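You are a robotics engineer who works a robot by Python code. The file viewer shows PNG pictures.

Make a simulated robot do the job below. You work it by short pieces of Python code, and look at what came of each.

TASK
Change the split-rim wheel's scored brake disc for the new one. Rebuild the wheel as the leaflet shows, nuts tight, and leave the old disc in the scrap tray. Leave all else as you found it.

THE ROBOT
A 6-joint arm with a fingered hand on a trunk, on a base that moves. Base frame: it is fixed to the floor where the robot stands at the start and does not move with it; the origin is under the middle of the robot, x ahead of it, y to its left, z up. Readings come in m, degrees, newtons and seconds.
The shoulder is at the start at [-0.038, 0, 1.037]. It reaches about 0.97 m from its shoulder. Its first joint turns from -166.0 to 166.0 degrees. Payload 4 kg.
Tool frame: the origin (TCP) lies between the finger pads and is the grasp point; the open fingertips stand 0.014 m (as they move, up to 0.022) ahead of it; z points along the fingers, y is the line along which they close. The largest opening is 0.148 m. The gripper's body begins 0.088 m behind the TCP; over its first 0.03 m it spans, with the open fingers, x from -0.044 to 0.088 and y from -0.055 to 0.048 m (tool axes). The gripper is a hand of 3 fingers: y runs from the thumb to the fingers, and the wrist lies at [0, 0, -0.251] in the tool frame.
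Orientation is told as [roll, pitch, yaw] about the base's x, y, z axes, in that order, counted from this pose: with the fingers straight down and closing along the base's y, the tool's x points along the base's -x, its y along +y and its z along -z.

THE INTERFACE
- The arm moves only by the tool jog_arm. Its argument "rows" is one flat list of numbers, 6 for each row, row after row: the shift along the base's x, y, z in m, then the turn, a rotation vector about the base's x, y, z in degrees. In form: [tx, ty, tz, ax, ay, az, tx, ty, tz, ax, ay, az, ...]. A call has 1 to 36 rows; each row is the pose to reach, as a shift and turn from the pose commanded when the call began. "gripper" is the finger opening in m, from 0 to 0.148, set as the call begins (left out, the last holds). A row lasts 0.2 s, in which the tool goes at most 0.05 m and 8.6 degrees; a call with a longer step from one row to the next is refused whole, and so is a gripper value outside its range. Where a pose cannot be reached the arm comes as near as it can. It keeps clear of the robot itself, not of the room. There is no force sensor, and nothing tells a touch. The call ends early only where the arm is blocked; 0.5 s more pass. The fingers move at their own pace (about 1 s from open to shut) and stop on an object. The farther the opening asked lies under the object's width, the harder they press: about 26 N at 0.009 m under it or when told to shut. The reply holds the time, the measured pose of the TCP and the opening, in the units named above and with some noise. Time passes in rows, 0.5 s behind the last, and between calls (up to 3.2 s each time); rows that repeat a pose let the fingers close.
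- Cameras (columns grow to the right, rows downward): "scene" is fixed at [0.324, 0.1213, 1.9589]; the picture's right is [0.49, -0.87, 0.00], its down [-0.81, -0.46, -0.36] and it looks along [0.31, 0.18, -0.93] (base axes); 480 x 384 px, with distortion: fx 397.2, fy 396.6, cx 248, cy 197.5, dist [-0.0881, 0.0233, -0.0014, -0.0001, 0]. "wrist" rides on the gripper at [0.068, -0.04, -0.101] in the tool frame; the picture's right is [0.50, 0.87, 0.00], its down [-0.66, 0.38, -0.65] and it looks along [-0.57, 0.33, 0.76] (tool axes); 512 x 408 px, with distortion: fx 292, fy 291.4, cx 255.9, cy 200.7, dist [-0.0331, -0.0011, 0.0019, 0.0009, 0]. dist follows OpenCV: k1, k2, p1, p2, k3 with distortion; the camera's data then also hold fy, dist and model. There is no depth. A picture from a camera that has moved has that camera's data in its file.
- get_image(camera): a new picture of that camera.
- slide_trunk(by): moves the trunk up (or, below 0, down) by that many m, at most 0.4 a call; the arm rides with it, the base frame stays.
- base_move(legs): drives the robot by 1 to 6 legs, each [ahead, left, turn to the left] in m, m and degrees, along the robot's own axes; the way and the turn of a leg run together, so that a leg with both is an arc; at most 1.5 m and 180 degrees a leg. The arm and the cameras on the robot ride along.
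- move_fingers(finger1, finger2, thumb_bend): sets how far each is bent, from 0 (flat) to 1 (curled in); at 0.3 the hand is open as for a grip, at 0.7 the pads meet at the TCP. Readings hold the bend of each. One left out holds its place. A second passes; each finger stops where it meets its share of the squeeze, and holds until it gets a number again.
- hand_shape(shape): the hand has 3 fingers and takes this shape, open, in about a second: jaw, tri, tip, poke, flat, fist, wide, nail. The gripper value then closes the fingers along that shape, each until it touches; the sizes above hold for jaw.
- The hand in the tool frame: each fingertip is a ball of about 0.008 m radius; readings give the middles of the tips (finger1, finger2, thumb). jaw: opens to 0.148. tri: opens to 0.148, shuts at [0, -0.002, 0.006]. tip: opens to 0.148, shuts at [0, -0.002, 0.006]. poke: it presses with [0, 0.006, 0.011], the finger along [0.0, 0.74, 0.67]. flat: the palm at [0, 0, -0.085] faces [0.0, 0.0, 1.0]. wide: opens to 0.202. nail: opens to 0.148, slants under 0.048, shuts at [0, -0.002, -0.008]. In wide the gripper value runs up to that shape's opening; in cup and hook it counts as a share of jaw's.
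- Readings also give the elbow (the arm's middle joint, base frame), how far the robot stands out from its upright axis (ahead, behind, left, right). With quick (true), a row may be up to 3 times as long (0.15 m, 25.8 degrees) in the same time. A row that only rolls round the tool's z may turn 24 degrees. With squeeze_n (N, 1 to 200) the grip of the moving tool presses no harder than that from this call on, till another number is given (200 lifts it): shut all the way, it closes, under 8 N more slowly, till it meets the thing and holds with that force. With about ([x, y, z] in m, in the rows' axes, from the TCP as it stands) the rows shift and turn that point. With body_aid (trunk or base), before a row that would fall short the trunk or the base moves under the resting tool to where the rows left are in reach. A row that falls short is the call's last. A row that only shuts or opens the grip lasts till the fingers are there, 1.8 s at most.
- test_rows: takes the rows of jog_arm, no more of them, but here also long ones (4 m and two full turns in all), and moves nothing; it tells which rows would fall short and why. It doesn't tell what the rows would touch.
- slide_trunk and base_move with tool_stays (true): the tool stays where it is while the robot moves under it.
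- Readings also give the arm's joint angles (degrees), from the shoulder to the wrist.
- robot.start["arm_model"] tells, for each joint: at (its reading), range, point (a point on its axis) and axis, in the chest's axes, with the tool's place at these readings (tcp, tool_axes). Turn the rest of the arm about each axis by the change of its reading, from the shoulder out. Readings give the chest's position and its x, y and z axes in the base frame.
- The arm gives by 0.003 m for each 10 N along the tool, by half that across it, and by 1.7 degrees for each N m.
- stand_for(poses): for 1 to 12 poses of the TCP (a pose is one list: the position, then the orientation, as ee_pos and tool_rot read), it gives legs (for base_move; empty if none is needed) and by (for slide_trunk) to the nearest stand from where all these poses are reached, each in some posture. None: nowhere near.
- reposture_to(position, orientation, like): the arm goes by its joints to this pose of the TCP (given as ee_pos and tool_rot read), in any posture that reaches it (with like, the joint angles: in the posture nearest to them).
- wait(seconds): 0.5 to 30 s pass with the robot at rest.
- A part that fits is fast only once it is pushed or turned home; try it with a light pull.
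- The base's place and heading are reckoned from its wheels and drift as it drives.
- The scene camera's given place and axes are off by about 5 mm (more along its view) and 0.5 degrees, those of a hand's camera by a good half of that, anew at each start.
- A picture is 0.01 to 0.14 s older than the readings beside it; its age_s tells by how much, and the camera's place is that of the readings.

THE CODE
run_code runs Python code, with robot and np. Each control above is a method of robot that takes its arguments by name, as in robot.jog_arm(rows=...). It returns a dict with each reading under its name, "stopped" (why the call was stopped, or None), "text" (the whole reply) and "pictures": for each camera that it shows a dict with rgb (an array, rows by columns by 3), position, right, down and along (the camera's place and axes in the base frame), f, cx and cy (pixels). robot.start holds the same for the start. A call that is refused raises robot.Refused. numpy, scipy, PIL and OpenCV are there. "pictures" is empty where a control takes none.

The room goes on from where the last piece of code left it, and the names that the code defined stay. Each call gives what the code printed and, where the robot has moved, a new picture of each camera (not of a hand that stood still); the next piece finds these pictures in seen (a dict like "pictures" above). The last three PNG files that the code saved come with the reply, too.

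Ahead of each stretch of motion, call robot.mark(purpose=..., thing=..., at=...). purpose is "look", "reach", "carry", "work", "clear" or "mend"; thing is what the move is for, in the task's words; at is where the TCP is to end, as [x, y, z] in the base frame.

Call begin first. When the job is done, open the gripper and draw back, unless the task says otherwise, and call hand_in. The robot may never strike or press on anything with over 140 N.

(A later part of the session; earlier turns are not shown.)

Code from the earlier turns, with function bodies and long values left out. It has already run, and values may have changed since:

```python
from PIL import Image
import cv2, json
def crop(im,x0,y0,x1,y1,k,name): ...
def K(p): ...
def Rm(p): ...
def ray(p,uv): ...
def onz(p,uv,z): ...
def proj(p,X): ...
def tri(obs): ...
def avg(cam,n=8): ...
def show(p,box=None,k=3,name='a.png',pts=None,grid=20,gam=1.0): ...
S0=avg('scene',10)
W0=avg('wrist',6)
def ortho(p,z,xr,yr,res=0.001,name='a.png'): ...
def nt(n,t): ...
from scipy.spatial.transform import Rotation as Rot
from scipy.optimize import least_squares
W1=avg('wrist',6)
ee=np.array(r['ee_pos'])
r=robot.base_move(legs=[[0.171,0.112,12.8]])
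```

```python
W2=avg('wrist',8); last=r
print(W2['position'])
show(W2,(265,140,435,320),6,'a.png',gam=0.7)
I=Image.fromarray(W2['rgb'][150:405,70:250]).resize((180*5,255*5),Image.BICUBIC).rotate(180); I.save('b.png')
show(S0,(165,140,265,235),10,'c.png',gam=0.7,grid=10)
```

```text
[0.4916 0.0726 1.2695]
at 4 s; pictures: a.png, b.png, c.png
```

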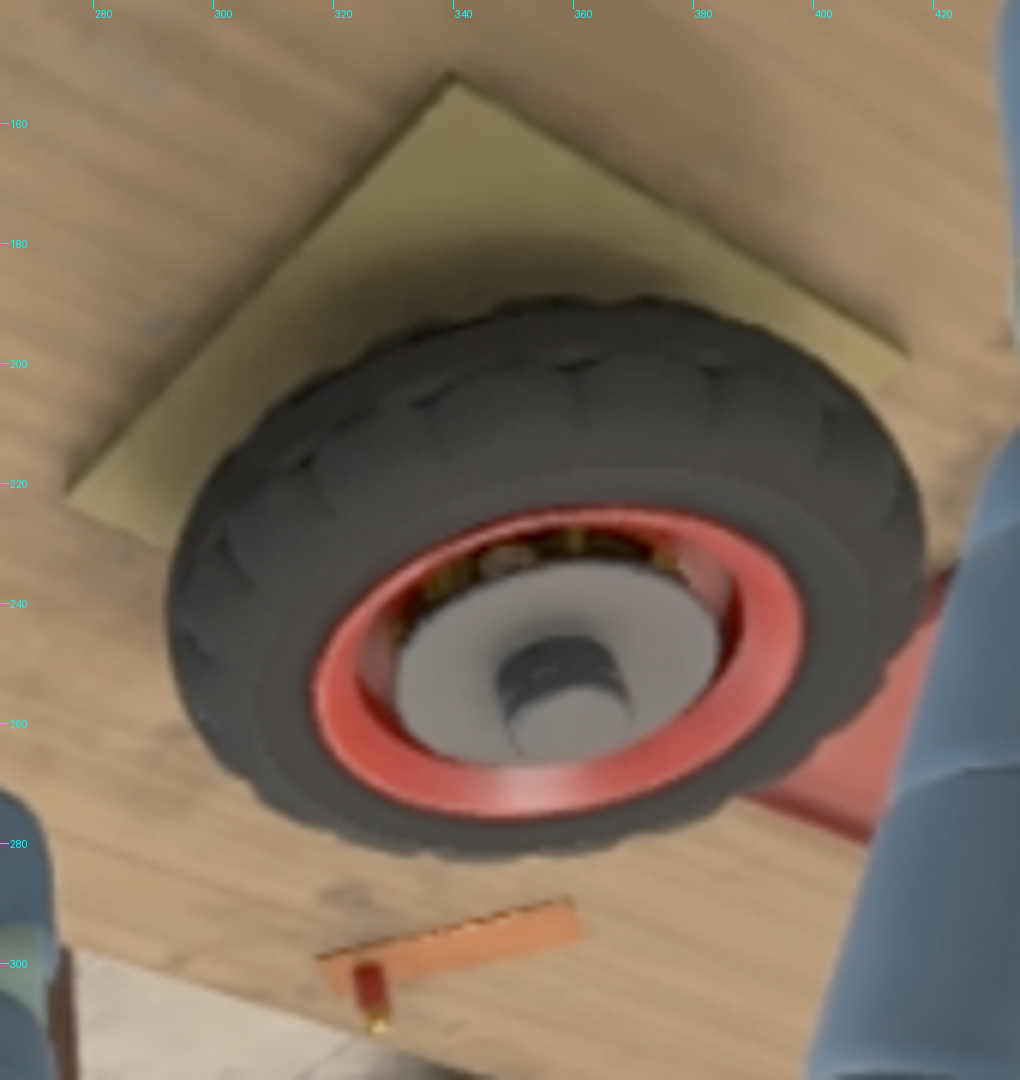

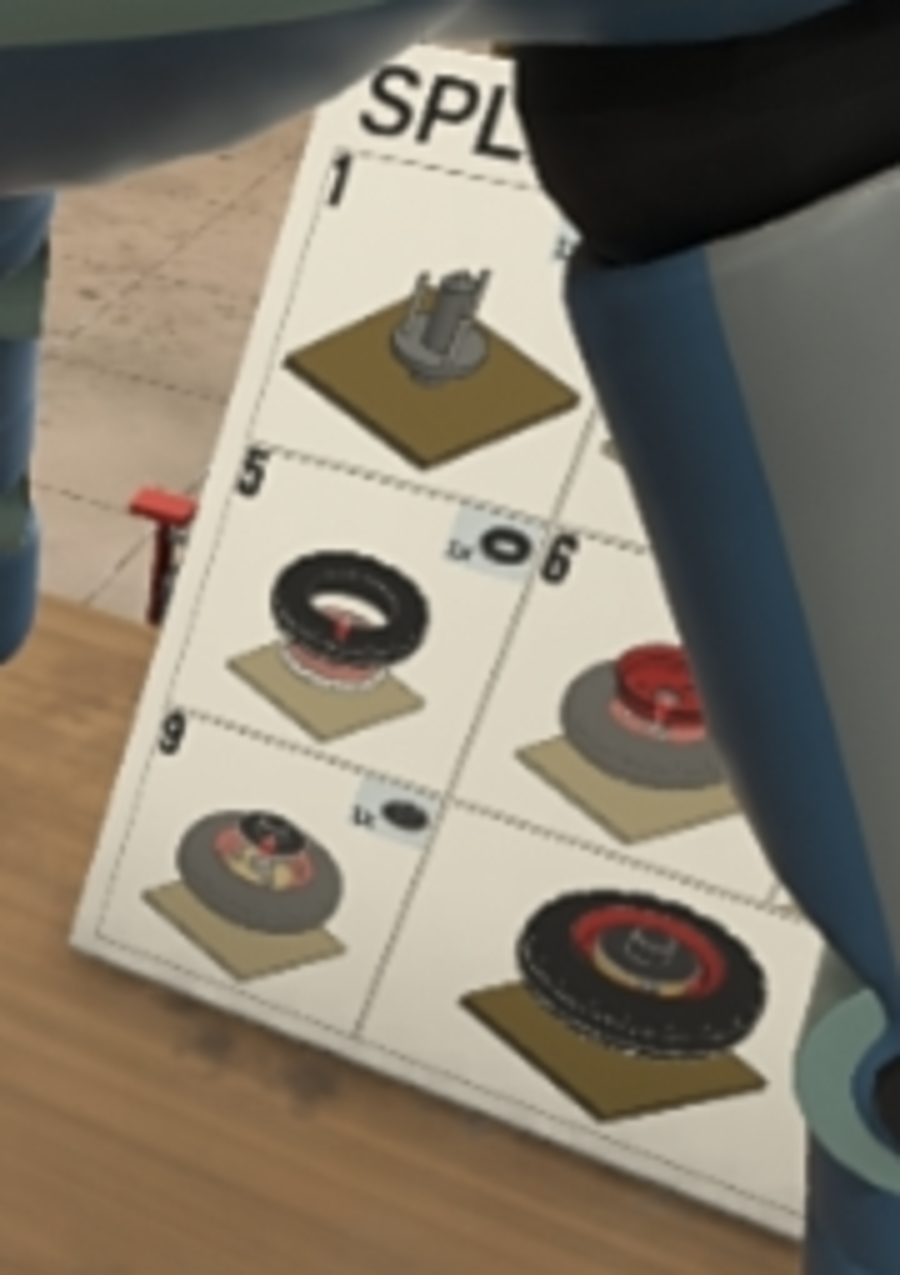

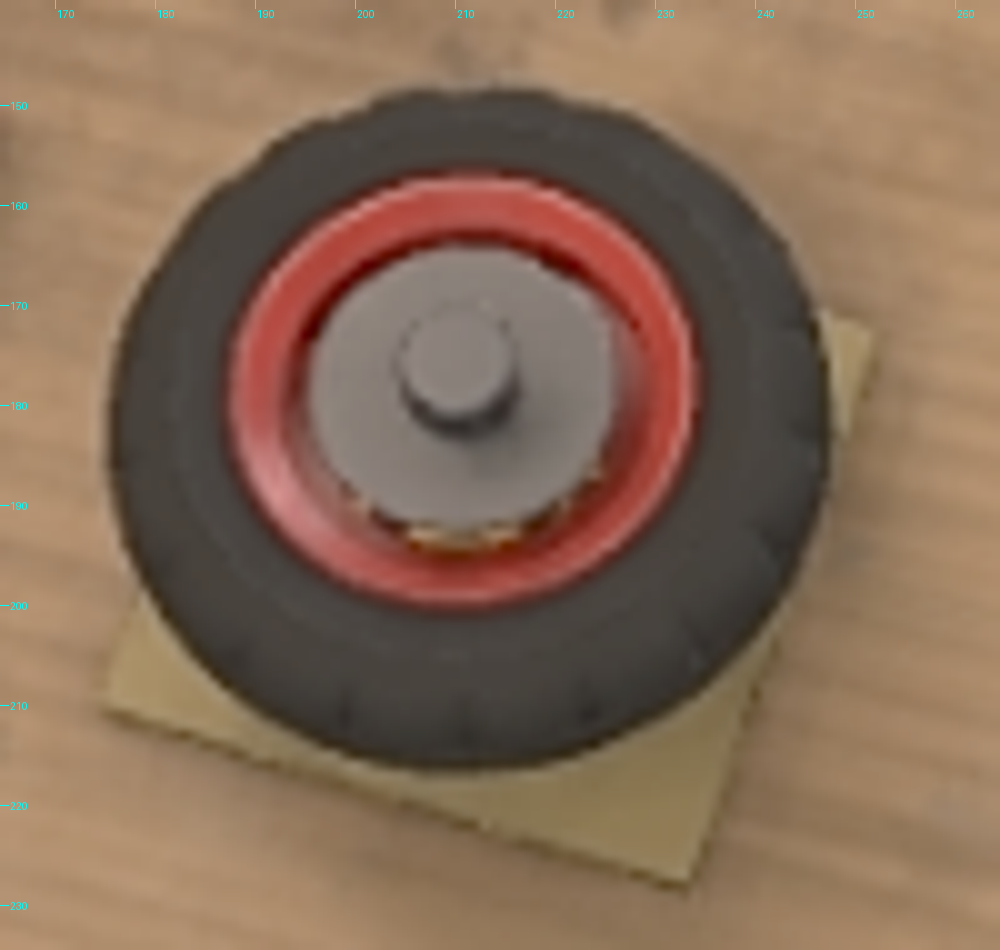

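```python
R0=np.diag([-1.,1,-1])
def Rt(rpy): return Rot.from_euler('xyz',rpy,degrees=True).as_matrix()@R0
CMD={'p':np.array(last['ee_pos'],float),'yaw':12.8,'tilt':np.zeros(2)}   # tilt: rotvec (deg) about base x,y applied after yaw
def Rcmd(yaw,tilt=(0,0)): return Rot.from_rotvec([tilt[0],tilt[1],0],degrees=True)*Rot.from_euler('z',yaw,degrees=True)
def state(): return np.r_[CMD['p'],CMD['yaw'],CMD['tilt']]
def full(w,prev):
    w=list(w); 
    return np.array(w+list(prev[len(w):]),float)
def plan(wps,v=0.04,w=7.5,blend=0.03,vend=None,ramp=2.0):
    P=[state()]
    for q in wps: P.append(full(q,P[-1]))
    D=[P[0]]
    for i in range(1,len(P)-1):
        a,b,c=P[i-1],P[i],P[i+1]
        la=np.linalg.norm((b-a)[:3]);lc=np.linalg.norm((c-b)[:3])
        fa=min(0.5,blend/max(la,1e-6));fc=min(0.5,blend/max(lc,1e-6))
        if blend==0: D.append(b);continue
        A=b+(a-b)*fa;C=b+(c-b)*fc
        for t in np.linspace(0,1,9): D.append((1-t)**2*A+2*t*(1-t)*b+t*t*C)
    D.append(P[-1]);D=np.array(D)
    d=np.diff(D,axis=0)
    T=np.r_[0,np.cumsum(np.maximum(np.maximum(np.linalg.norm(d[:,:3],axis=1)/v,np.linalg.norm(d[:,3:],axis=1)/w),1e-9))]
    L=T[-1]
    n=max(1,int(np.ceil(L)))
    while True:
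        k=np.arange(n)+1
        sp=np.minimum(1,np.minimum(k,n+1-k)/(ramp+0.0001)) if ramp else np.ones(n)
        if sp.sum()>=L-1e-6: break
        n+=1
    ts=np.cumsum(sp)/sp.sum()*L
    return np.array([np.interp(ts,T,D[:,j]) for j in range(6)]).T
LOG=[]
def rows_of(Q):
    s0=state();Ra=Rcmd(s0[3],s0[4:]);rows=[]
    for q in Q:
        if np.allclose(q[4:],0) and np.allclose(s0[4:],0): rv=[0,0,q[3]-s0[3]]
        else: rv=(Rcmd(q[3],q[4:])*Ra.inv()).as_rotvec(degrees=True)
        rows+=list(q[:3]-s0[:3])+list(rv)
    return [float(x) for x in rows]
def brief(r):
    return 't=%.1f pos=%s rot=%s w=%.4f bend=%s j=%s stop=%s'%(r['time_s'],r['ee_pos'],r['tool_rot'],r['gripper_width'],r['bend'],r['joint angles'],r['stopped'])
def run(Q,quiet=False,**kw):
    global last
    Q=np.array(Q)
    for i in range(0,len(Q),36):
        q=Q[i:i+36]
        r=robot.jog_arm(rows=rows_of(q),**kw); kw.pop('gripper',None)
        last=r
        CMD['p']=q[-1][:3].copy();CMD['yaw']=q[-1][3];CMD['tilt']=q[-1][4:].copy()
        LOG.append((state(),{k:v for k,v in r.items() if k!='pictures'}))
        if r['stopped'] or 'short' in r['text']:
            print('!!',r['text']);break
    if not quiet: print(brief(r),' err(mm)=',np.round((np.array(r['ee_pos'])-CMD['p'])*1000,1))
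    return r
def go(wps,v=0.04,w=7.5,blend=0.03,ramp=2.0,hold=0,**kw):
    Q=plan(wps,v,w,blend,ramp=ramp)
    if hold: Q=np.r_[Q,np.repeat(Q[-1:],hold,0)]
    return run(Q,**kw)
def test(wps,**k):
    Q=plan(wps,**k)
    if len(Q)>36: Q=Q[np.linspace(0,len(Q)-1,36).astype(int)]
    return robot.test_rows(rows=rows_of(Q))['text']
def grip(g,n=1,**kw): return run(np.repeat([state()],n,0),gripper=g,**kw)
robot.mark(purpose='reach',thing='wheel cap',at=[0.66,0.43,1.05])
r=go([[0.635,0.25,1.16,-45]],gripper=0.148)
W3=avg('wrist',8)
Image.fromarray(W3['rgb'][130:408,60:460]).resize((400*4,278*4),Image.BICUBIC).rotate(180).save('b.png')
```

```text
t=6.1 pos=[0.6345, 0.2474, 1.1589] rot=[-0.1, -0.3, -45.1] w=0.1480 bend=[0.3, 0.3, 0.3] j=[-1.3, 14.8, 0.0, 85.0, -0.5, 73.4, -30.7] stop=None  err(mm)= [-0.5 -2.6 -1.1]
at 6 s; pictures: scene, wrist, b.png
```

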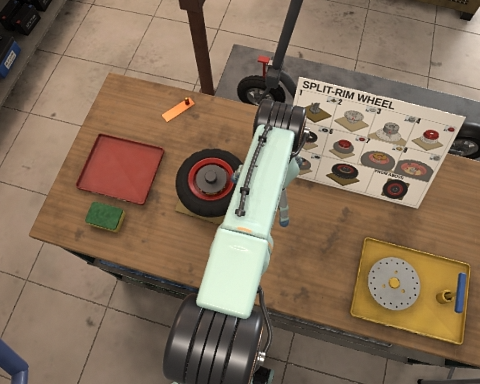

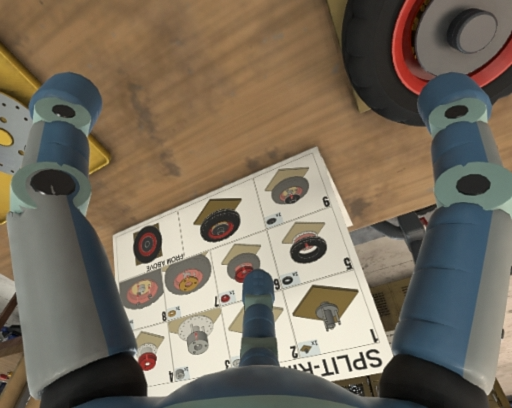

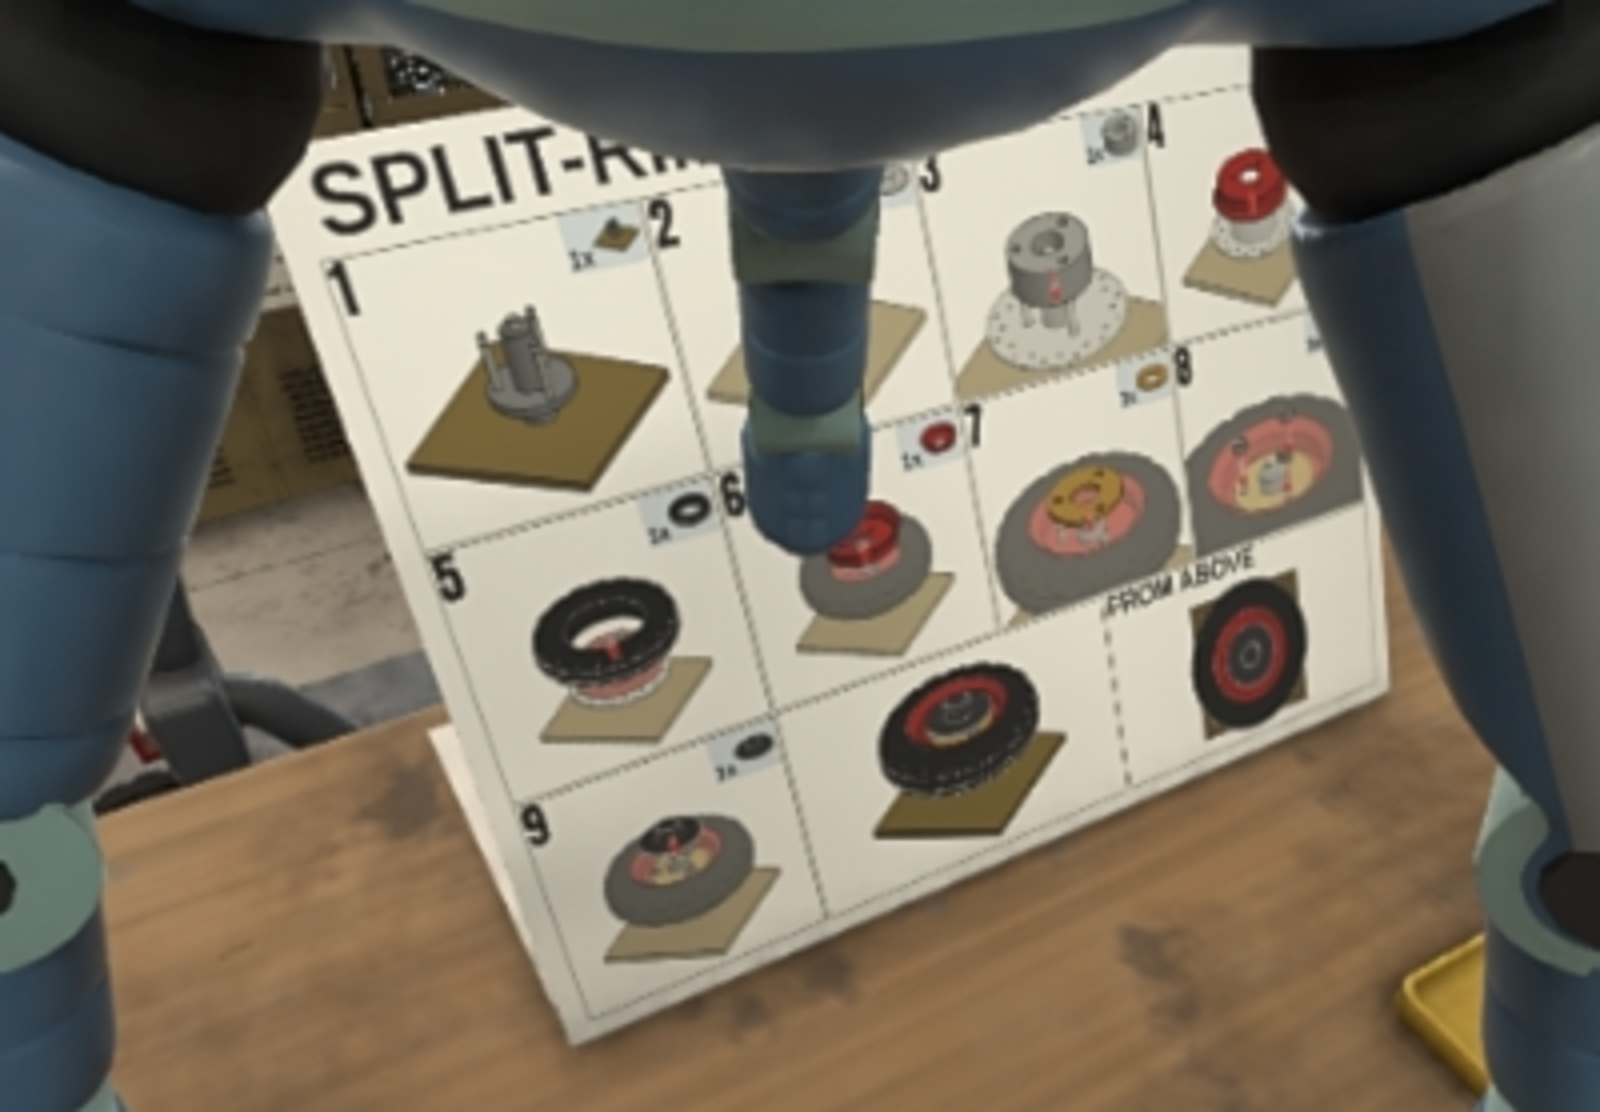

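```python
from scipy.ndimage import map_coordinates, gaussian_filter
def circ(c,ang):
    a=np.radians(ang); return np.c_[c[0]+c[3]*np.cos(a),c[1]+c[3]*np.sin(a),np.full(len(a),c[2])]
def chan(p,kind):
    im=p['rgb'].astype(float)
    if kind=='red': return im[...,0]-0.5*(im[...,1]+im[...,2])
    if kind=='yel': return 0.5*(im[...,0]+im[...,1])-im[...,2]
    if kind=='gray': return im.mean(2)
    if kind=='r': return im[...,0]
    if kind=='b': return im[...,2]
    if kind=='rb': return im[...,0]-im[...,2]
def edges(p,c,ang,kind='gray',pol=0,sw=3,thr=4):
    # pol=+1: channel rises going outward; -1 falls
    ang=np.array(ang,float);g=chan(p,kind)
    uv=proj(p,circ(c,ang));t=proj(p,circ(c,ang+0.5))-uv;t/=np.linalg.norm(t,axis=1,keepdims=True)
    n=np.c_[t[:,1],-t[:,0]];c2=list(c);c2[3]*=1.02
    n*=np.sign(((proj(p,circ(c2,ang))-uv)*n).sum(1))[:,None]
    ss=np.arange(-sw-1,sw+1.01,0.1);out=[]
    for q,nn,tt in zip(uv,n,t):
        if not(3<q[0]<g.shape[1]-4 and 3<q[1]<g.shape[0]-4): continue
        pr=np.mean([map_coordinates(g,[q[1]+ss*nn[1]+k*tt[1],q[0]+ss*nn[0]+k*tt[0]],order=1,mode='nearest') for k in(-.7,0,.7)],0)
        pr=gaussian_filter(pr,4);d=np.gradient(pr)*10
        d=d*pol if pol else abs(d)
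        d=d[10:-10];i=np.argmax(d)
        if 0<i<len(d)-1 and d[i]>thr: out.append(q+nn*ss[10+i])
    return np.array(out).reshape(-1,2)
def cres(p,uv,c):
    # pixel distance of points to projected circle
    X=onz(p,uv,c[2]);a=np.degrees(np.arctan2(X[:,1]-c[1],X[:,0]-c[0]))
    for _ in range(2):
        q=proj(p,circ(c,a));t=(proj(p,circ(c,a+0.1))-q)/0.1
        a=a+((uv-q)*t).sum(1)/(t*t).sum(1)
    q=proj(p,circ(c,a));t=proj(p,circ(c,a+0.1))-q;t/=np.linalg.norm(t,axis=1,keepdims=True)
    return (uv-q)[:,0]*t[:,1]-(uv-q)[:,1]*t[:,0]
def fitc(obs,c0,free=(0,1,2,3)):
    c0=np.array(c0,float);free=list(free)
    def f(x):
        c=c0.copy();c[free]=x;return np.concatenate([cres(p,uv,c) for p,uv in obs])
    s=least_squares(f,c0[free],loss='soft_l1',f_scale=0.3,x_scale=0.001);c=c0.copy();c[free]=s.x
    return c,float(np.median(abs(s.fun)))
def contour_pts(p,mask,box):
    x0,y0,x1,y1=box;m=np.zeros(mask.shape,np.uint8);m[y0:y1,x0:x1]=mask[y0:y1,x0:x1]
    cs,_=cv2.findContours(m,cv2.RETR_EXTERNAL,cv2.CHAIN_APPROX_NONE)
    return max(cs,key=cv2.contourArea)[:,0,:].astype(float)
u2=contour_pts(W2,chan(W2,'red')>35,(310,215,402,280))
u3=contour_pts(W3,chan(W3,'red')>35,(380,0,512,110)); u3=u3[(u3[:,1]>2)&(u3[:,0]<420)&(u3[:,1]<80)]
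c,e=fitc([(W2,u2),(W3,u3)],[0.66,0.43,0.96,0.063]);print(c,e)
A=np.arange(0,360,4)
e2=edges(W2,c,A,'red',-1,2);e3=edges(W3,c,A,'red',-1,2);
e3=e3[((e3[:,0]<418)&(e3[:,1]<85))|(e3[:,0]>496)]
c,e=fitc([(W2,e2),(W3,e3)],c);print(c,e);RIM=c
es=edges(S0,[0.66,0.426,0.96,0.063],A,'red',-1,3);print(fitc([(S0,es)],c,(0,1,3)))
show(W3,(330,0,512,140),6,'a.png',pts=proj(W3,circ(c,A)),gam=0.7)
print('knob',tri([(W2,(359.5,260.5)),(W3,(478,31))]))
print('plate corner',tri([(W2,(275.3,222)),(W3,(359.5,112))]))
print('leaflet corner',tri([(W2,(235.5,216)),(W3,(316,146.5))]), tri([(W0,(317,331.3)),(W1,(311.5,292))]))
```

```text
[0.64681133 0.43016764 0.97911488 0.06249251] 0.40827024373638793
[0.64601831 0.42863212 0.98019211 0.06191617] 0.21063808140480406
(array([0.6532412 , 0.42049018, 0.98019211, 0.06266823]), 0.05782430166030194)
knob (array([0.64779227, 0.43090415, 0.99424517]), [0.0006, 0.0006])
plate corner (array([0.75056995, 0.35889403, 0.88654192]), [0.002, 0.002])
leaflet corner (array([0.78893529, 0.2950213 , 0.88657941]), [0.0019, 0.0019]) (array([0.80725666, 0.31242094, 0.86847787]), [0.0003, 0.0003])
at 6 s; pictures: a.png
```

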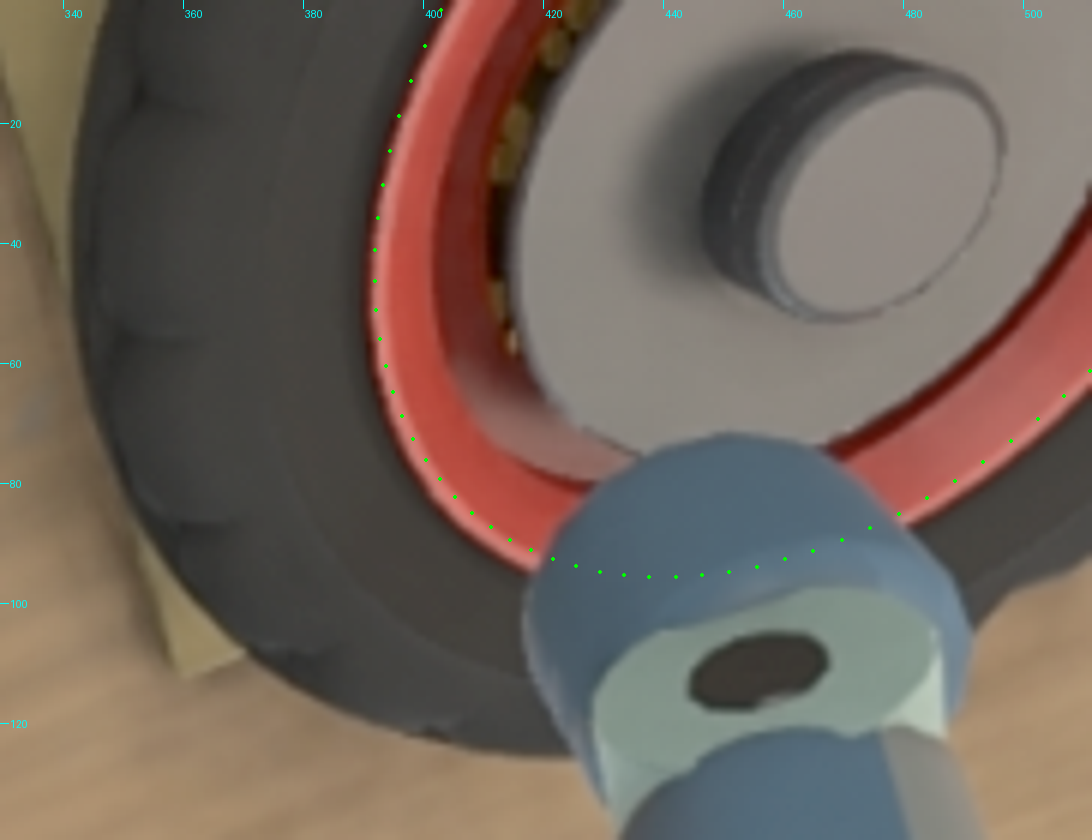

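```python
robot.mark(purpose='reach',thing='wheel cap',at=[0.647,0.430,0.99])
r=go([[0.645,0.41,1.11,-60],[0.647,0.430,1.06,-60]],gripper=0.07)
W4=avg('wrist',8); print(r['fingertips'])
show(W4,None,2,'a.png',gam=0.7,pts=proj(W4,circ(RIM,A)))
```

```text
t=7.9 pos=[0.6458, 0.4295, 1.0597] rot=[-0.2, -0.2, -60.1] w=0.0668 bend=[0.54, 0.54, 0.5] j=[-18.7, 32.0, 0.0, 74.2, -2.5, 67.4, 2.4] stop=None  err(mm)= [-1.2 -0.5 -0.3]
[[0.0334, 0.0191, 0.0055], [-0.033, 0.0184, 0.0066], [0.0003, -0.0431, 0.0048]]
at 8 s; pictures: scene, wrist, a.png
```

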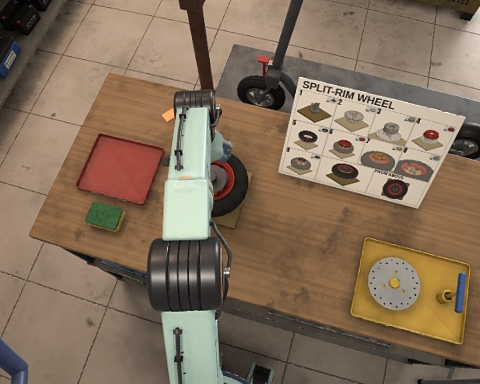

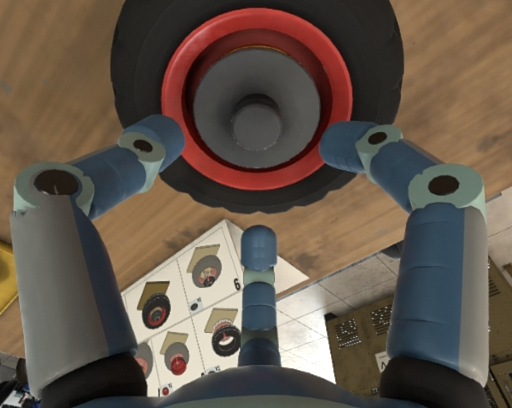

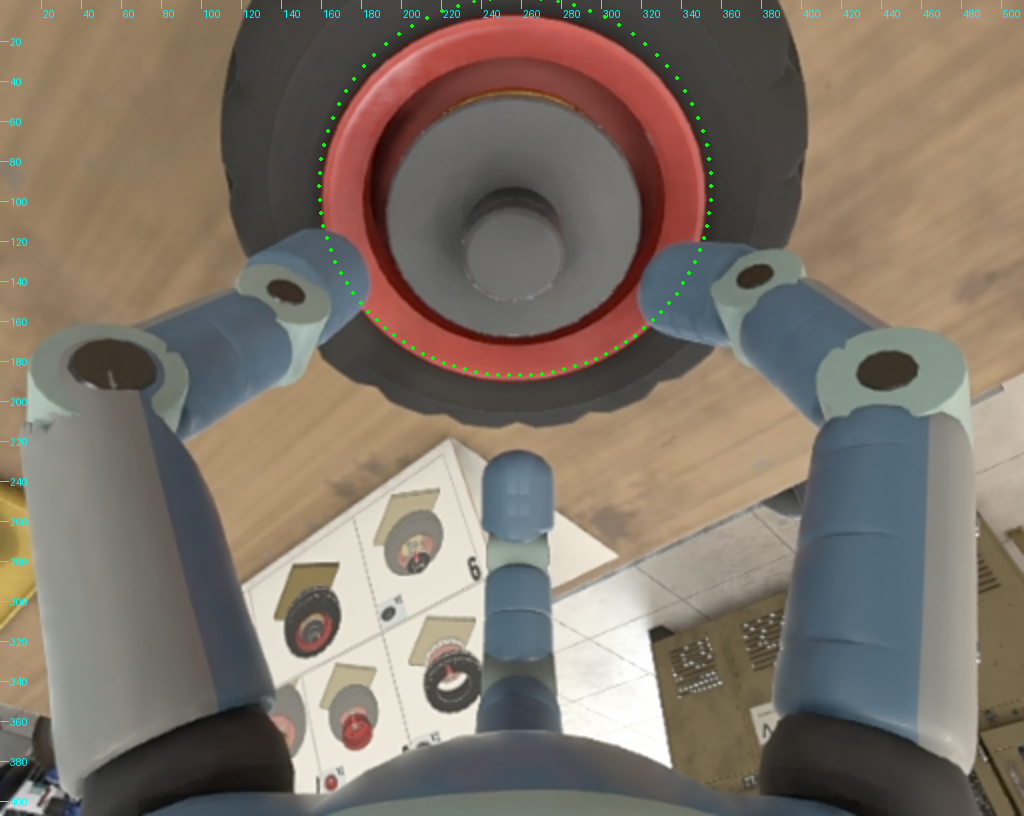

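```python
def corr(p,d):
    q=dict(p);R=Rm(p);q['position']=np.array(p['position'])+R@d[:3]
    R2=R@Rot.from_rotvec(d[3:]).as_matrix();q['right'],q['down'],q['along']=R2.T;return q
def rect(p,O,U,V,nu,nv_,res):
    a,b=np.meshgrid(np.arange(nu)*res,np.arange(nv_)*res)
    X=O+a.reshape(-1,1)*U+b.reshape(-1,1)*V
    dep=(X-p['position'])@Rm(p)
    uv=proj(p,X).astype(np.float32); uv[(dep[:,2]<0.02)|(np.hypot(dep[:,0],dep[:,1])>1.4*dep[:,2])]=-100
    return cv2.remap(p['rgb'],uv[:,0].reshape(a.shape),uv[:,1].reshape(a.shape),cv2.INTER_CUBIC),X.reshape(nv_,nu,3)
BL=tri([(W2,(235.5,216)),(W3,(316,146.5)),(W4,(224.5,218.5))]);print(BL)
BR=tri([(W1,(132.5,261)),(W3,(112.5,234.5))]);print(BR)
TL=tri([(S0,(298.5,76.3)),(W2,(167,395.5))]);print(TL)
O=BL[0];U=BR[0]-O;U[2]=0;U/=np.linalg.norm(U);V=TL[0]-O;V-=U*(V@U);print(np.linalg.norm(V));V/=np.linalg.norm(V);print(U,V)
ims=[rect(p,O+V*0.33-U*0.02,U,-V,480,350,0.001)[0] for p in (S0,W0,W1,W2,W3,W4)]
Image.fromarray(np.vstack([np.hstack(ims[:3]),np.hstack(ims[3:])])).save('a.png')
ims=[rect(p,np.array([0.95,0.75,0.872]),np.array([0,-1.,0]),np.array([-1.,0,0]),500,300,0.002)[0] for p in (S0,W0,W1,W2,W3,W4)]
Image.fromarray(np.vstack([np.hstack(ims[:3]),np.hstack(ims[3:])])).save('b.png')
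```

```text
(array([0.79068962, 0.29602432, 0.8836096 ]), [0.0018, 0.0023, 0.0006])
(array([ 0.88568642, -0.10939234,  0.8827066 ]), [0.0003, 0.0003])
(array([0.95779188, 0.32378386, 1.13169057]), [0.0036, 0.0036])
0.30019131142995575
[ 0.22813956 -0.97362844  0.        ] [0.54822044 0.12845842 0.82640957]
at 8 s; pictures: a.png, b.png
```

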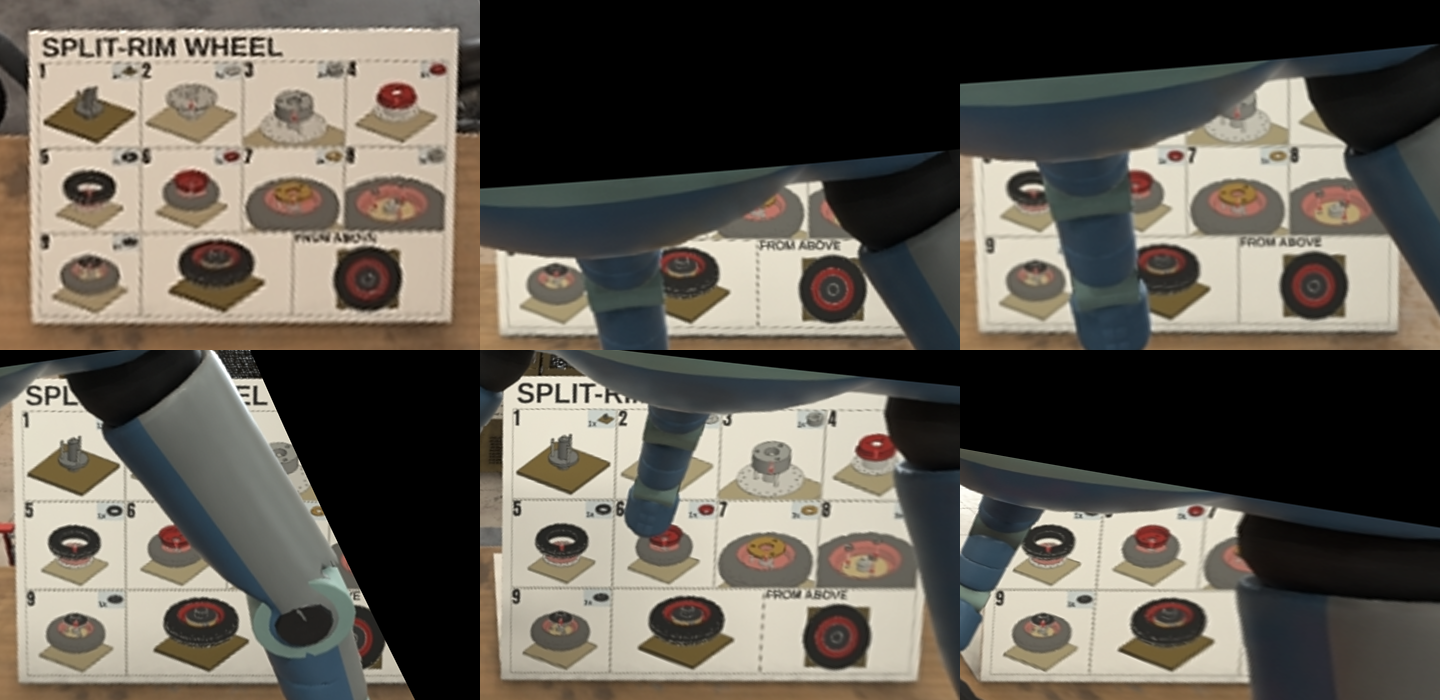

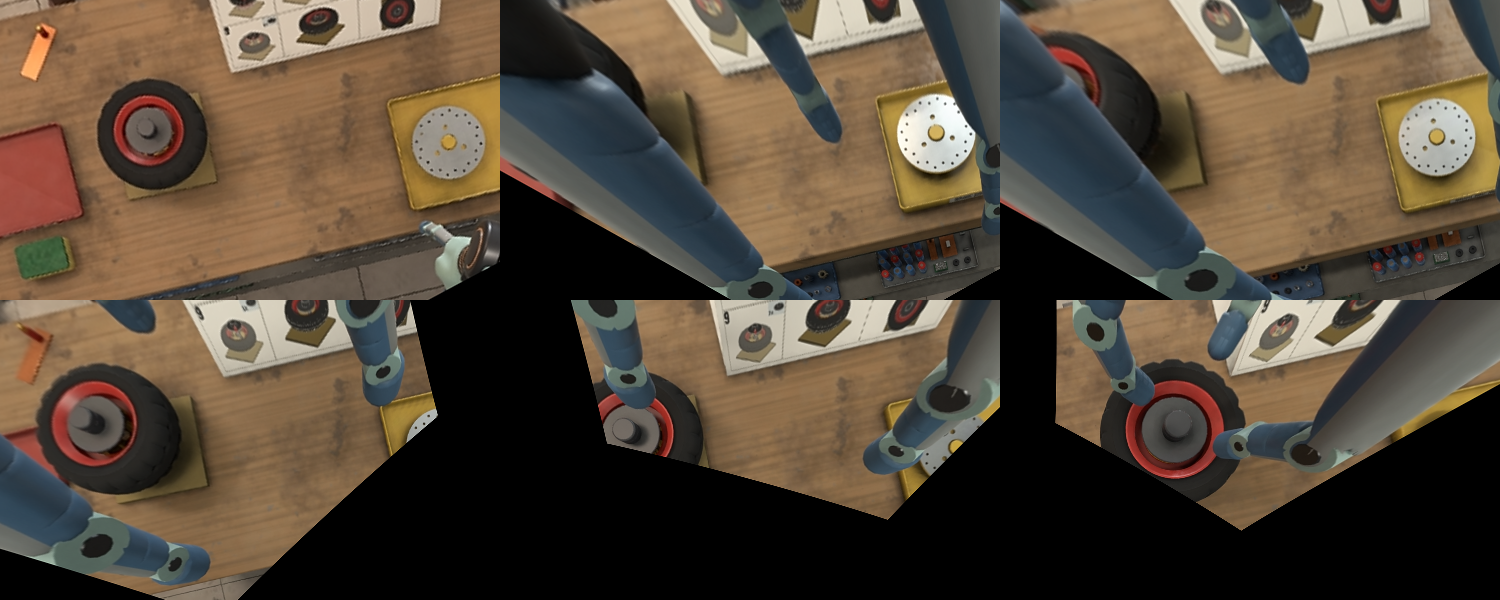

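```python
def hp(im,s1=1.0,s2=8):
    g=im.astype(np.float32).mean(2);return cv2.GaussianBlur(g,(0,0),s1)-cv2.GaussianBlur(g,(0,0),s2)
def subpk(R):
    _,m,_,(x,y)=cv2.minMaxLoc(R)
    if x in(0,R.shape[1]-1) or y in(0,R.shape[0]-1): return None
    dx=0.5*(R[y,x-1]-R[y,x+1])/(R[y,x-1]-2*m+R[y,x+1]);dy=0.5*(R[y-1,x]-R[y+1,x])/(R[y-1,x]-2*m+R[y+1,x])
    return x+dx,y+dy,m
def track(P,ref,O,U,V,nu,nv_,res,h,sr,thr,maskf,s1=1.0,nmax=60,Pc=None):
    Pc=Pc or P
    RR={k:rect(Pc[k],O,U,V,nu,nv_,res) for k in P}
    G={k:hp(RR[k][0],s1) for k in P};M={k:cv2.erode(maskf(RR[k][0]).astype(np.uint8),np.ones((2*h+1,2*h+1))) for k in P}
    m=M[ref].copy();b=h+sr+1;m[:b]=0;m[-b:]=0;m[:,:b]=0;m[:,-b:]=0
    pts=cv2.goodFeaturesToTrack(G[ref],nmax,0.02,h,mask=m,blockSize=h)
    out=[]
    for x,y in pts[:,0].astype(int):
        T=G[ref][y-h:y+h+1,x-h:x+h+1];ob={}
        for k in P:
            R=cv2.matchTemplate(G[k][y-h-sr:y+h+sr+1,x-h-sr:x+h+sr+1],T,cv2.TM_CCOEFF_NORMED);pk=subpk(R)
            if pk is None or pk[2]<thr: continue
            xx,yy=x-sr+pk[0],y-sr+pk[1]
            if not M[k][int(yy),int(xx)]: continue
            ob[k]=proj(Pc[k],O+xx*res*U+yy*res*V)[0]
        if len(ob)>=2: out.append((O+x*res*U+y*res*V,ob))
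    return out
def woodmask(im):
    f=cv2.GaussianBlur(im.astype(np.float32),(0,0),1);r,g,b=f[...,0],f[...,1],f[...,2]
    return (r>55)&(r>1.08*g)&(g>1.08*b)&(r<1.6*g)&(g<1.7*b)&(r<200)
def leafmask(im):
    f=cv2.GaussianBlur(im.astype(np.float32),(0,0),1);r,g,b=f[...,0],f[...,1],f[...,2]
    return ~((b>r+12)|(f.sum(2)==0))
PIC=dict(S0=S0,W0=W0,W1=W1,W2=W2,W3=W3,W4=W4)
TLf=track(PIC,'S0',O+V*0.33-U*0.02,U,-V,480,350,0.001,14,18,0.8,leafmask,1.5,80)
TLf=[t for t in TLf if 0.025<(t[0]-O)@U<0.41 and 0.025<(t[0]-O)@V<0.285]
TTb=track(PIC,'S0',np.array([0.95,0.75,0.875]),np.array([0,-1.,0]),np.array([-1.,0,0]),500,300,0.002,9,12,0.8,woodmask,1.2,80)
for T in(TLf,TTb): print(len(T),{k:sum(k in t[1] for t in T) for k in PIC})
c,e=fitc([(W4,contour_pts(W4,chan(W4,'red')>45,(155,0,360,195)))],[0.647,0.43,0.975,0.062],(0,1,2));print(c,e)
e4=edges(W4,c,np.arange(0,360,4),'red',-1,3);e4=e4[~((e4[:,1]>108)&(e4[:,1]<170))]
print(fitc([(W4,e4)],c,(0,1,2)))
```

```text
55 {'S0': 55, 'W0': 11, 'W1': 24, 'W2': 21, 'W3': 54, 'W4': 15}
50 {'S0': 50, 'W0': 31, 'W1': 41, 'W2': 27, 'W3': 24, 'W4': 5}
[0.64967472 0.42595283 0.97720845 0.062     ] 0.30246728344829266
(array([0.64966726, 0.42599167, 0.97773458, 0.062     ]), 0.0627639946821997)
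at 8 s; pictures: none, as the robot has not moved
```

```python
def shiftp(p,dx,dy,da,c=np.array([0.1,0.1,0])):
    q=dict(p);R=Rot.from_rotvec([0,0,da]).as_matrix();q['position']=R@(p['position']-c)+c+[dx,dy,0]
    q['right'],q['down'],q['along']=(R@Rm(p)).T;return q
def onplane(p,uv,n,d):
    r=ray(p,uv);o=p['position'];return o+r*((d-n@o)/(r@n))[:,None]
def BA(PIC,planes,circles,x0=None,verbose=True):
    keys=list(PIC);wk=[k for k in keys if k[0]=='W']
    nC=sum(4 for c in circles);
    def unpack(x):
        dw,ds,db=x[:6],x[6:12],x[12:15];pl=x[15:19];cs=x[19:19+nC].reshape(-1,4);pn=x[19+nC:].reshape(-1,6)
        P={}
        for k in keys:
            if k[0]=='S': P[k]=corr(PIC[k],ds)
            else:
                P[k]=corr(PIC[k],dw+pn[wk.index(k)])
                if k in('W0','W1'): P[k]=shiftp(P[k],*db)
        return P,dw,ds,db,pl,cs,pn
    idx=[{k:([i for i,t in enumerate(T) if k in t[1]],np.array([t[1][k] for t in T if k in t[1]])) for k in keys if any(k in t[1] for t in T)} for T in planes]
    def f(x):
        P,dw,ds,db,pl,cs,pn=unpack(x);res=[]
        for j,(T,I) in enumerate(zip(planes,idx)):
            if j==0: n=np.array([1,pl[1],pl[2]]);d=pl[3]
            else: n=np.array([0,0,1.]);d=pl[0]
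            Xs=np.zeros((len(T),3));ws=np.zeros(len(T))
            for k,(ii,uv) in I.items():
                X=onplane(P[k],uv,n,d);w=(P[k]['f']/np.linalg.norm(X-P[k]['position'],axis=1))**2
                Xs[ii]+=X*w[:,None];ws[ii]+=w
            Xs/=ws[:,None]
            for k,(ii,uv) in I.items(): res.append((proj(P[k],Xs[ii])-uv).ravel()/0.4)
        for c,(c0,ob) in zip(cs,circles):
            for k,uv in ob.items(): res.append(cres(P[k],uv,c)/0.7)
        res=np.concatenate(res);res=np.sign(res)*np.sqrt(2*np.log1p(res**2/2))
        pri=np.r_[dw/([.003]*3+[.005]*3),ds/([.005,.005,.01]+[.009]*3),db/[.005,.005,.01],(pn/([.0005]*3+[.0017]*3)).ravel()]
        return np.r_[res,pri]
    nn=np.cross(U,V);nn/=nn[0]
    x=np.r_[np.zeros(15),0.875,nn[1],nn[2],nn@O,np.concatenate([c[0] for c in circles]),np.zeros(6*len(wk))]
    if x0 is not None: x[:19]=x0[:19]
    s=least_squares(f,x,x_scale=0.001,max_nfev=40)
    P,dw,ds,db,pl,cs,pn=unpack(s.x);sd=np.sqrt(np.diag(np.linalg.inv(s.jac.T@s.jac)))
    if verbose:
        np.set_printoptions(precision=4,suppress=True,linewidth=160)
        print('rms',np.sqrt(np.mean(s.fun**2)));print('dw',dw,sd[:6]);print('ds',ds,sd[6:12]);print('db',db);print('table',pl[0],sd[15]);print(cs,sd[19:23]);print(pn*1000)
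    return s.x,P
xba,PC=BA(PIC,[TLf,TTb],[(np.array(RIM),dict(W2=e2,W3=e3,W4=e4,S0=es))])
```

```text
rms 0.4074737129443194
dw [-0.0002 -0.0036 -0.0037 -0.0025 -0.0013  0.0001] [0.0012 0.0022 0.0023 0.0012 0.0023 0.0026]
ds [-0.0078 -0.0013  0.009  -0.0044 -0.0037  0.0075] [0.0025 0.0026 0.004  0.0023 0.0022 0.003 ]
db [ 0.003   0.0021 -0.0017]
table 0.8769096496781644 0.00327492124805155
[[0.6455 0.4284 0.9792 0.0621]] [0.0012 0.0012 0.0031 0.0003]
[[ 0.0676 -0.6295 -0.9033 -1.0983 -0.3673 -0.3585]
 [-0.0633  0.2286  1.421   3.6663  1.5958  1.6734]
 [ 0.0169  0.3141 -0.7216 -0.8927 -1.764  -0.0633]
 [-0.3479 -0.1975  1.0912 -0.1463 -0.2067 -0.7636]
 [ 0.322   0.1831 -0.9902 -1.8141  0.595  -0.4721]]
at 8 s; pictures: none, as the robot has not moved
```

```python
DW=xba[:6].copy();DS=xba[6:12].copy()
def tips_world(r): return np.array(r['ee_pos'])+np.array(r['fingertips'])@Rt(r['tool_rot']).T
def sphere_pts(p,c,rad,n=24):
    d=c-p['position'];d/=np.linalg.norm(d);a=np.cross(d,[0.3,0.1,1]);a/=np.linalg.norm(a);b=np.cross(d,a)
    t=np.linspace(0,2*np.pi,n,endpoint=False);return proj(p,c+rad*(np.outer(np.cos(t),a)+np.outer(np.sin(t),b)))
P4=corr(W4,DW)
pts=np.vstack([sphere_pts(P4,c,0.008) for c in tips_world(last)])
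show(P4,(110,70,410,290),4,'a.png',pts=pts,gam=0.7)
pts=np.vstack([sphere_pts(W4,c,0.008) for c in tips_world(last)])
show(P4,(110,70,410,290),4,'b.png',pts=pts,gam=0.7)
WC=xba[19:21].copy()
for nm,c0,kind in(('knobtop',[*WC,0.993,0.015],'gray'),('capdisc',[*WC,0.975,0.042],'red')):
    ee_=edges(PC['W4'],c0,A,kind,0,5,2); print(nm,fitc([(PC['W4'],ee_)],c0,(2,3)))
print(tri([(PC['W2'],(359.5,260.5)),(PC['W3'],(478,31)),(PC['W4'],(256,126))]))
```

```text
knobtop (array([0.6455, 0.4284, 0.9952, 0.0157]), 0.502099174255904)
capdisc (array([0.6455, 0.4284, 0.9777, 0.0421]), 0.15775131860085045)
(array([0.6446, 0.4291, 0.9951]), [0.0013, 0.0011, 0.0004])
at 8 s; pictures: a.png, b.png
```

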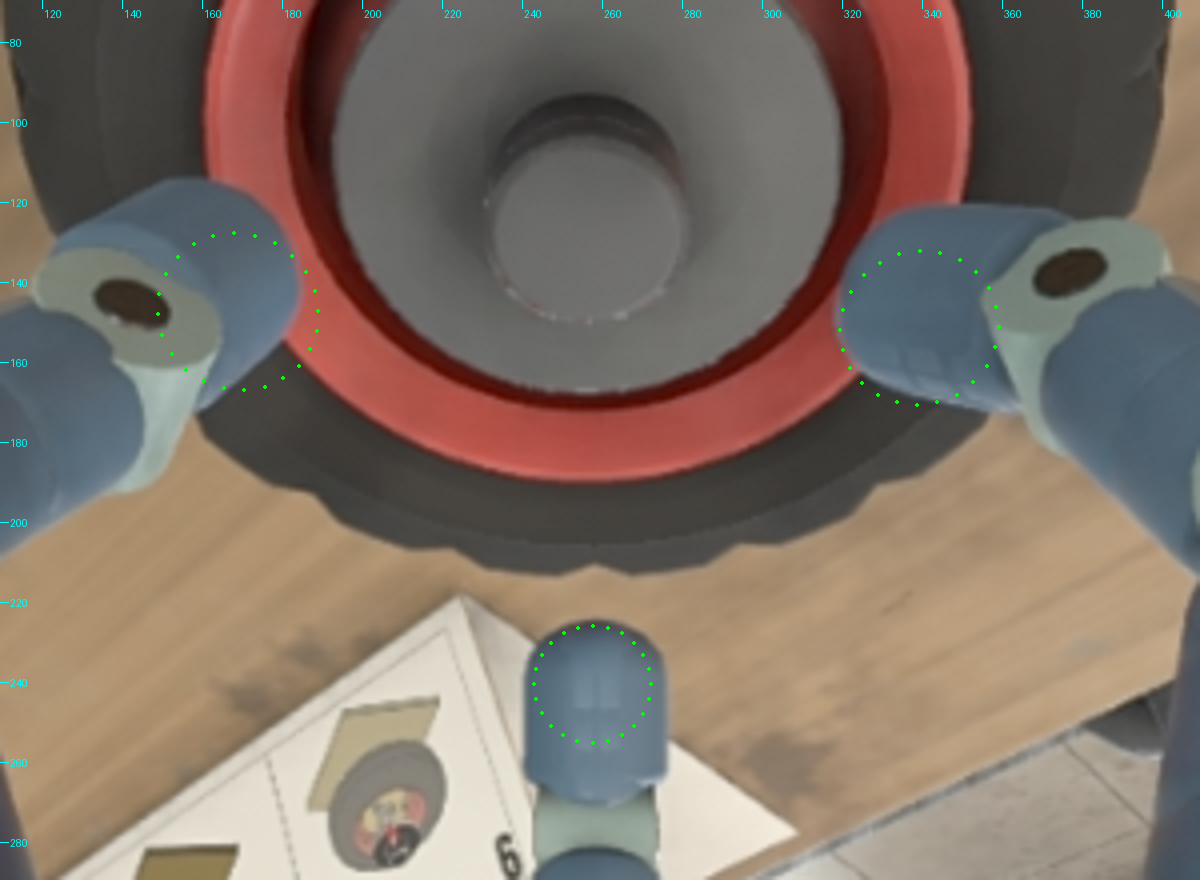

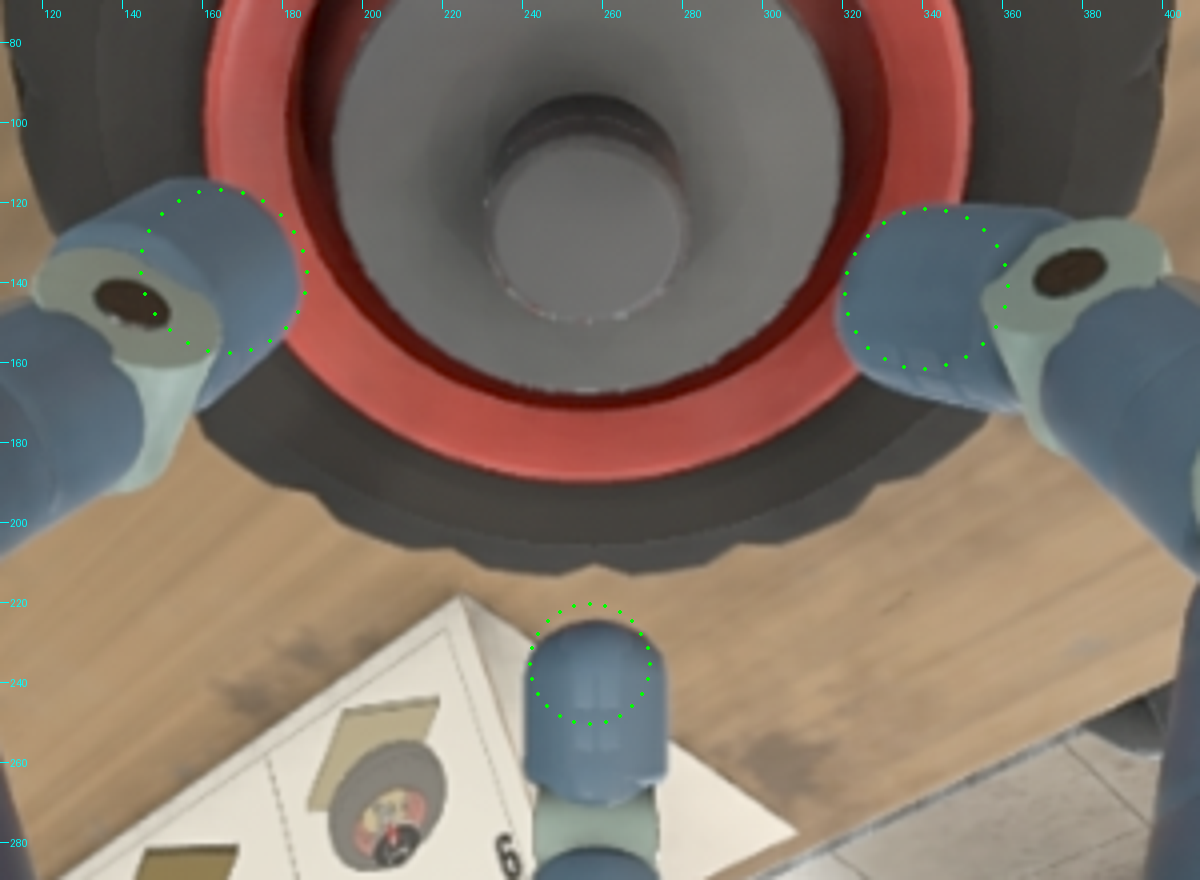

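```python
W4b=avg('wrist',8)
print(W4['position'],W4b['position'],W4['along'],W4b['along'],W4['age_s'],W4b['age_s'])
e4b=edges(W4b,[0.64966,0.42599,0.97773,0.062],A,'red',-1,3);e4b=e4b[~((e4b[:,1]>108)&(e4b[:,1]<170))]
print(fitc([(W4b,e4b)],[0.64966,0.42599,0.97773,0.062],(0,1,2)))
print(e4.mean(0),e4b.mean(0),len(e4),len(e4b))
g=robot.get_image(camera='wrist');print({k:v for k,v in g.items() if k!='pictures'})
for i in range(4):
    p=robot.get_image(camera='wrist')['pictures']['wrist'];print(p['position'],p['along'],p['age_s'])
show(W4b,(110,70,410,290),4,'a.png',pts=pts,gam=0.7)
```

```text
[0.5772 0.4679 1.159 ] [0.5772 0.4679 1.159 ] [ 0.5667 -0.3287 -0.7555] [ 0.5667 -0.3287 -0.7555] 0.122 0.122
(array([0.6497, 0.426 , 0.9777, 0.062 ]), 0.08242804406344525)
[256.343   95.7238] [256.3659  95.8389] 66 66
{'stopped': None, 'text': 'taken', 'taken': ''}
[0.5772 0.4679 1.159 ] [ 0.5667 -0.3287 -0.7555] 0.122
[0.5772 0.4679 1.159 ] [ 0.5667 -0.3287 -0.7555] 0.122
[0.5772 0.4679 1.159 ] [ 0.5667 -0.3287 -0.7555] 0.122
[0.5772 0.4679 1.159 ] [ 0.5667 -0.3287 -0.7555] 0.122
at 8 s; pictures: a.png
```

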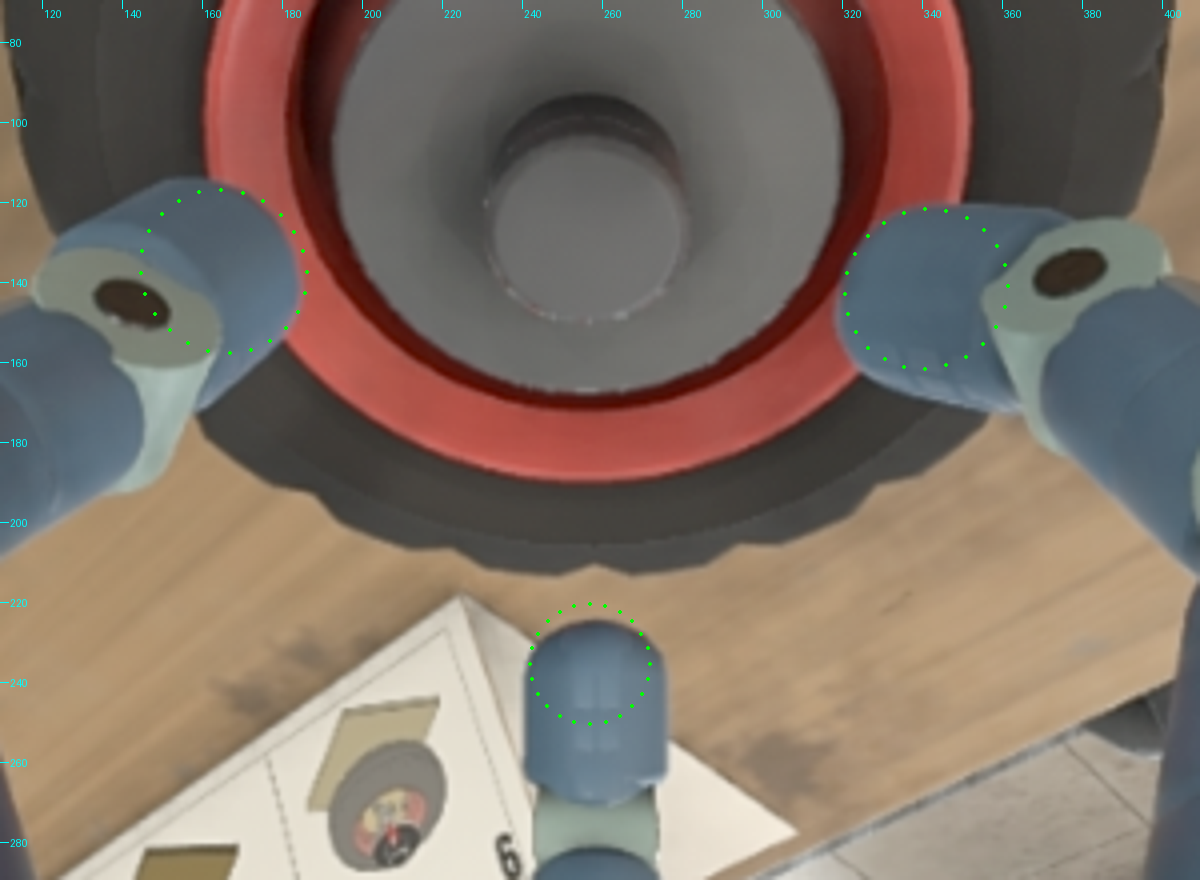

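```python
robot.mark(purpose='reach',thing='wheel cap',at=[0.6475,0.428,0.995])
r=go([[0.648,0.4282,0.9955]],v=0.025,gripper=0.05)
W5=avg('wrist',6); print(r['fingertips'])
P5=corr(W5,DW*0.5)
e5=edges(P5,[0.6475,0.4272,0.9785,0.042],A,'red',1,6);e5=e5[(e5[:,1]<110)|(e5[:,1]>200)]
print(fitc([(W5,e5)],[0.6475,0.4272,0.9785,0.042],(0,1,2)),fitc([(corr(W5,DW),e5)],[0.6475,0.4272,0.9785,0.042],(0,1,2)))
show(P5,(90,30,420,290),4,'a.png',pts=np.vstack([sphere_pts(P5,c,0.008) for c in tips_world(last)]+[e5]),gam=0.7)
```

```text
t=9.2 pos=[0.648, 0.4273, 0.9967] rot=[0.2, 0.0, -60.0] w=0.0469 bend=[0.59, 0.59, 0.57] j=[-18.2, 35.7, 0.0, 78.4, -2.6, 59.4, 2.3] stop=None  err(mm)= [ 0.  -0.9  1.2]
[[0.0247, 0.0146, 0.0043], [-0.025, 0.0152, 0.0047], [0.0, -0.0301, 0.0048]]
(array([0.6493, 0.427 , 0.9814, 0.042 ]), 1.1811207214233719) (array([0.6447, 0.4291, 0.9821, 0.042 ]), 1.1726281532826435)
at 9 s; pictures: scene, wrist, a.png
```

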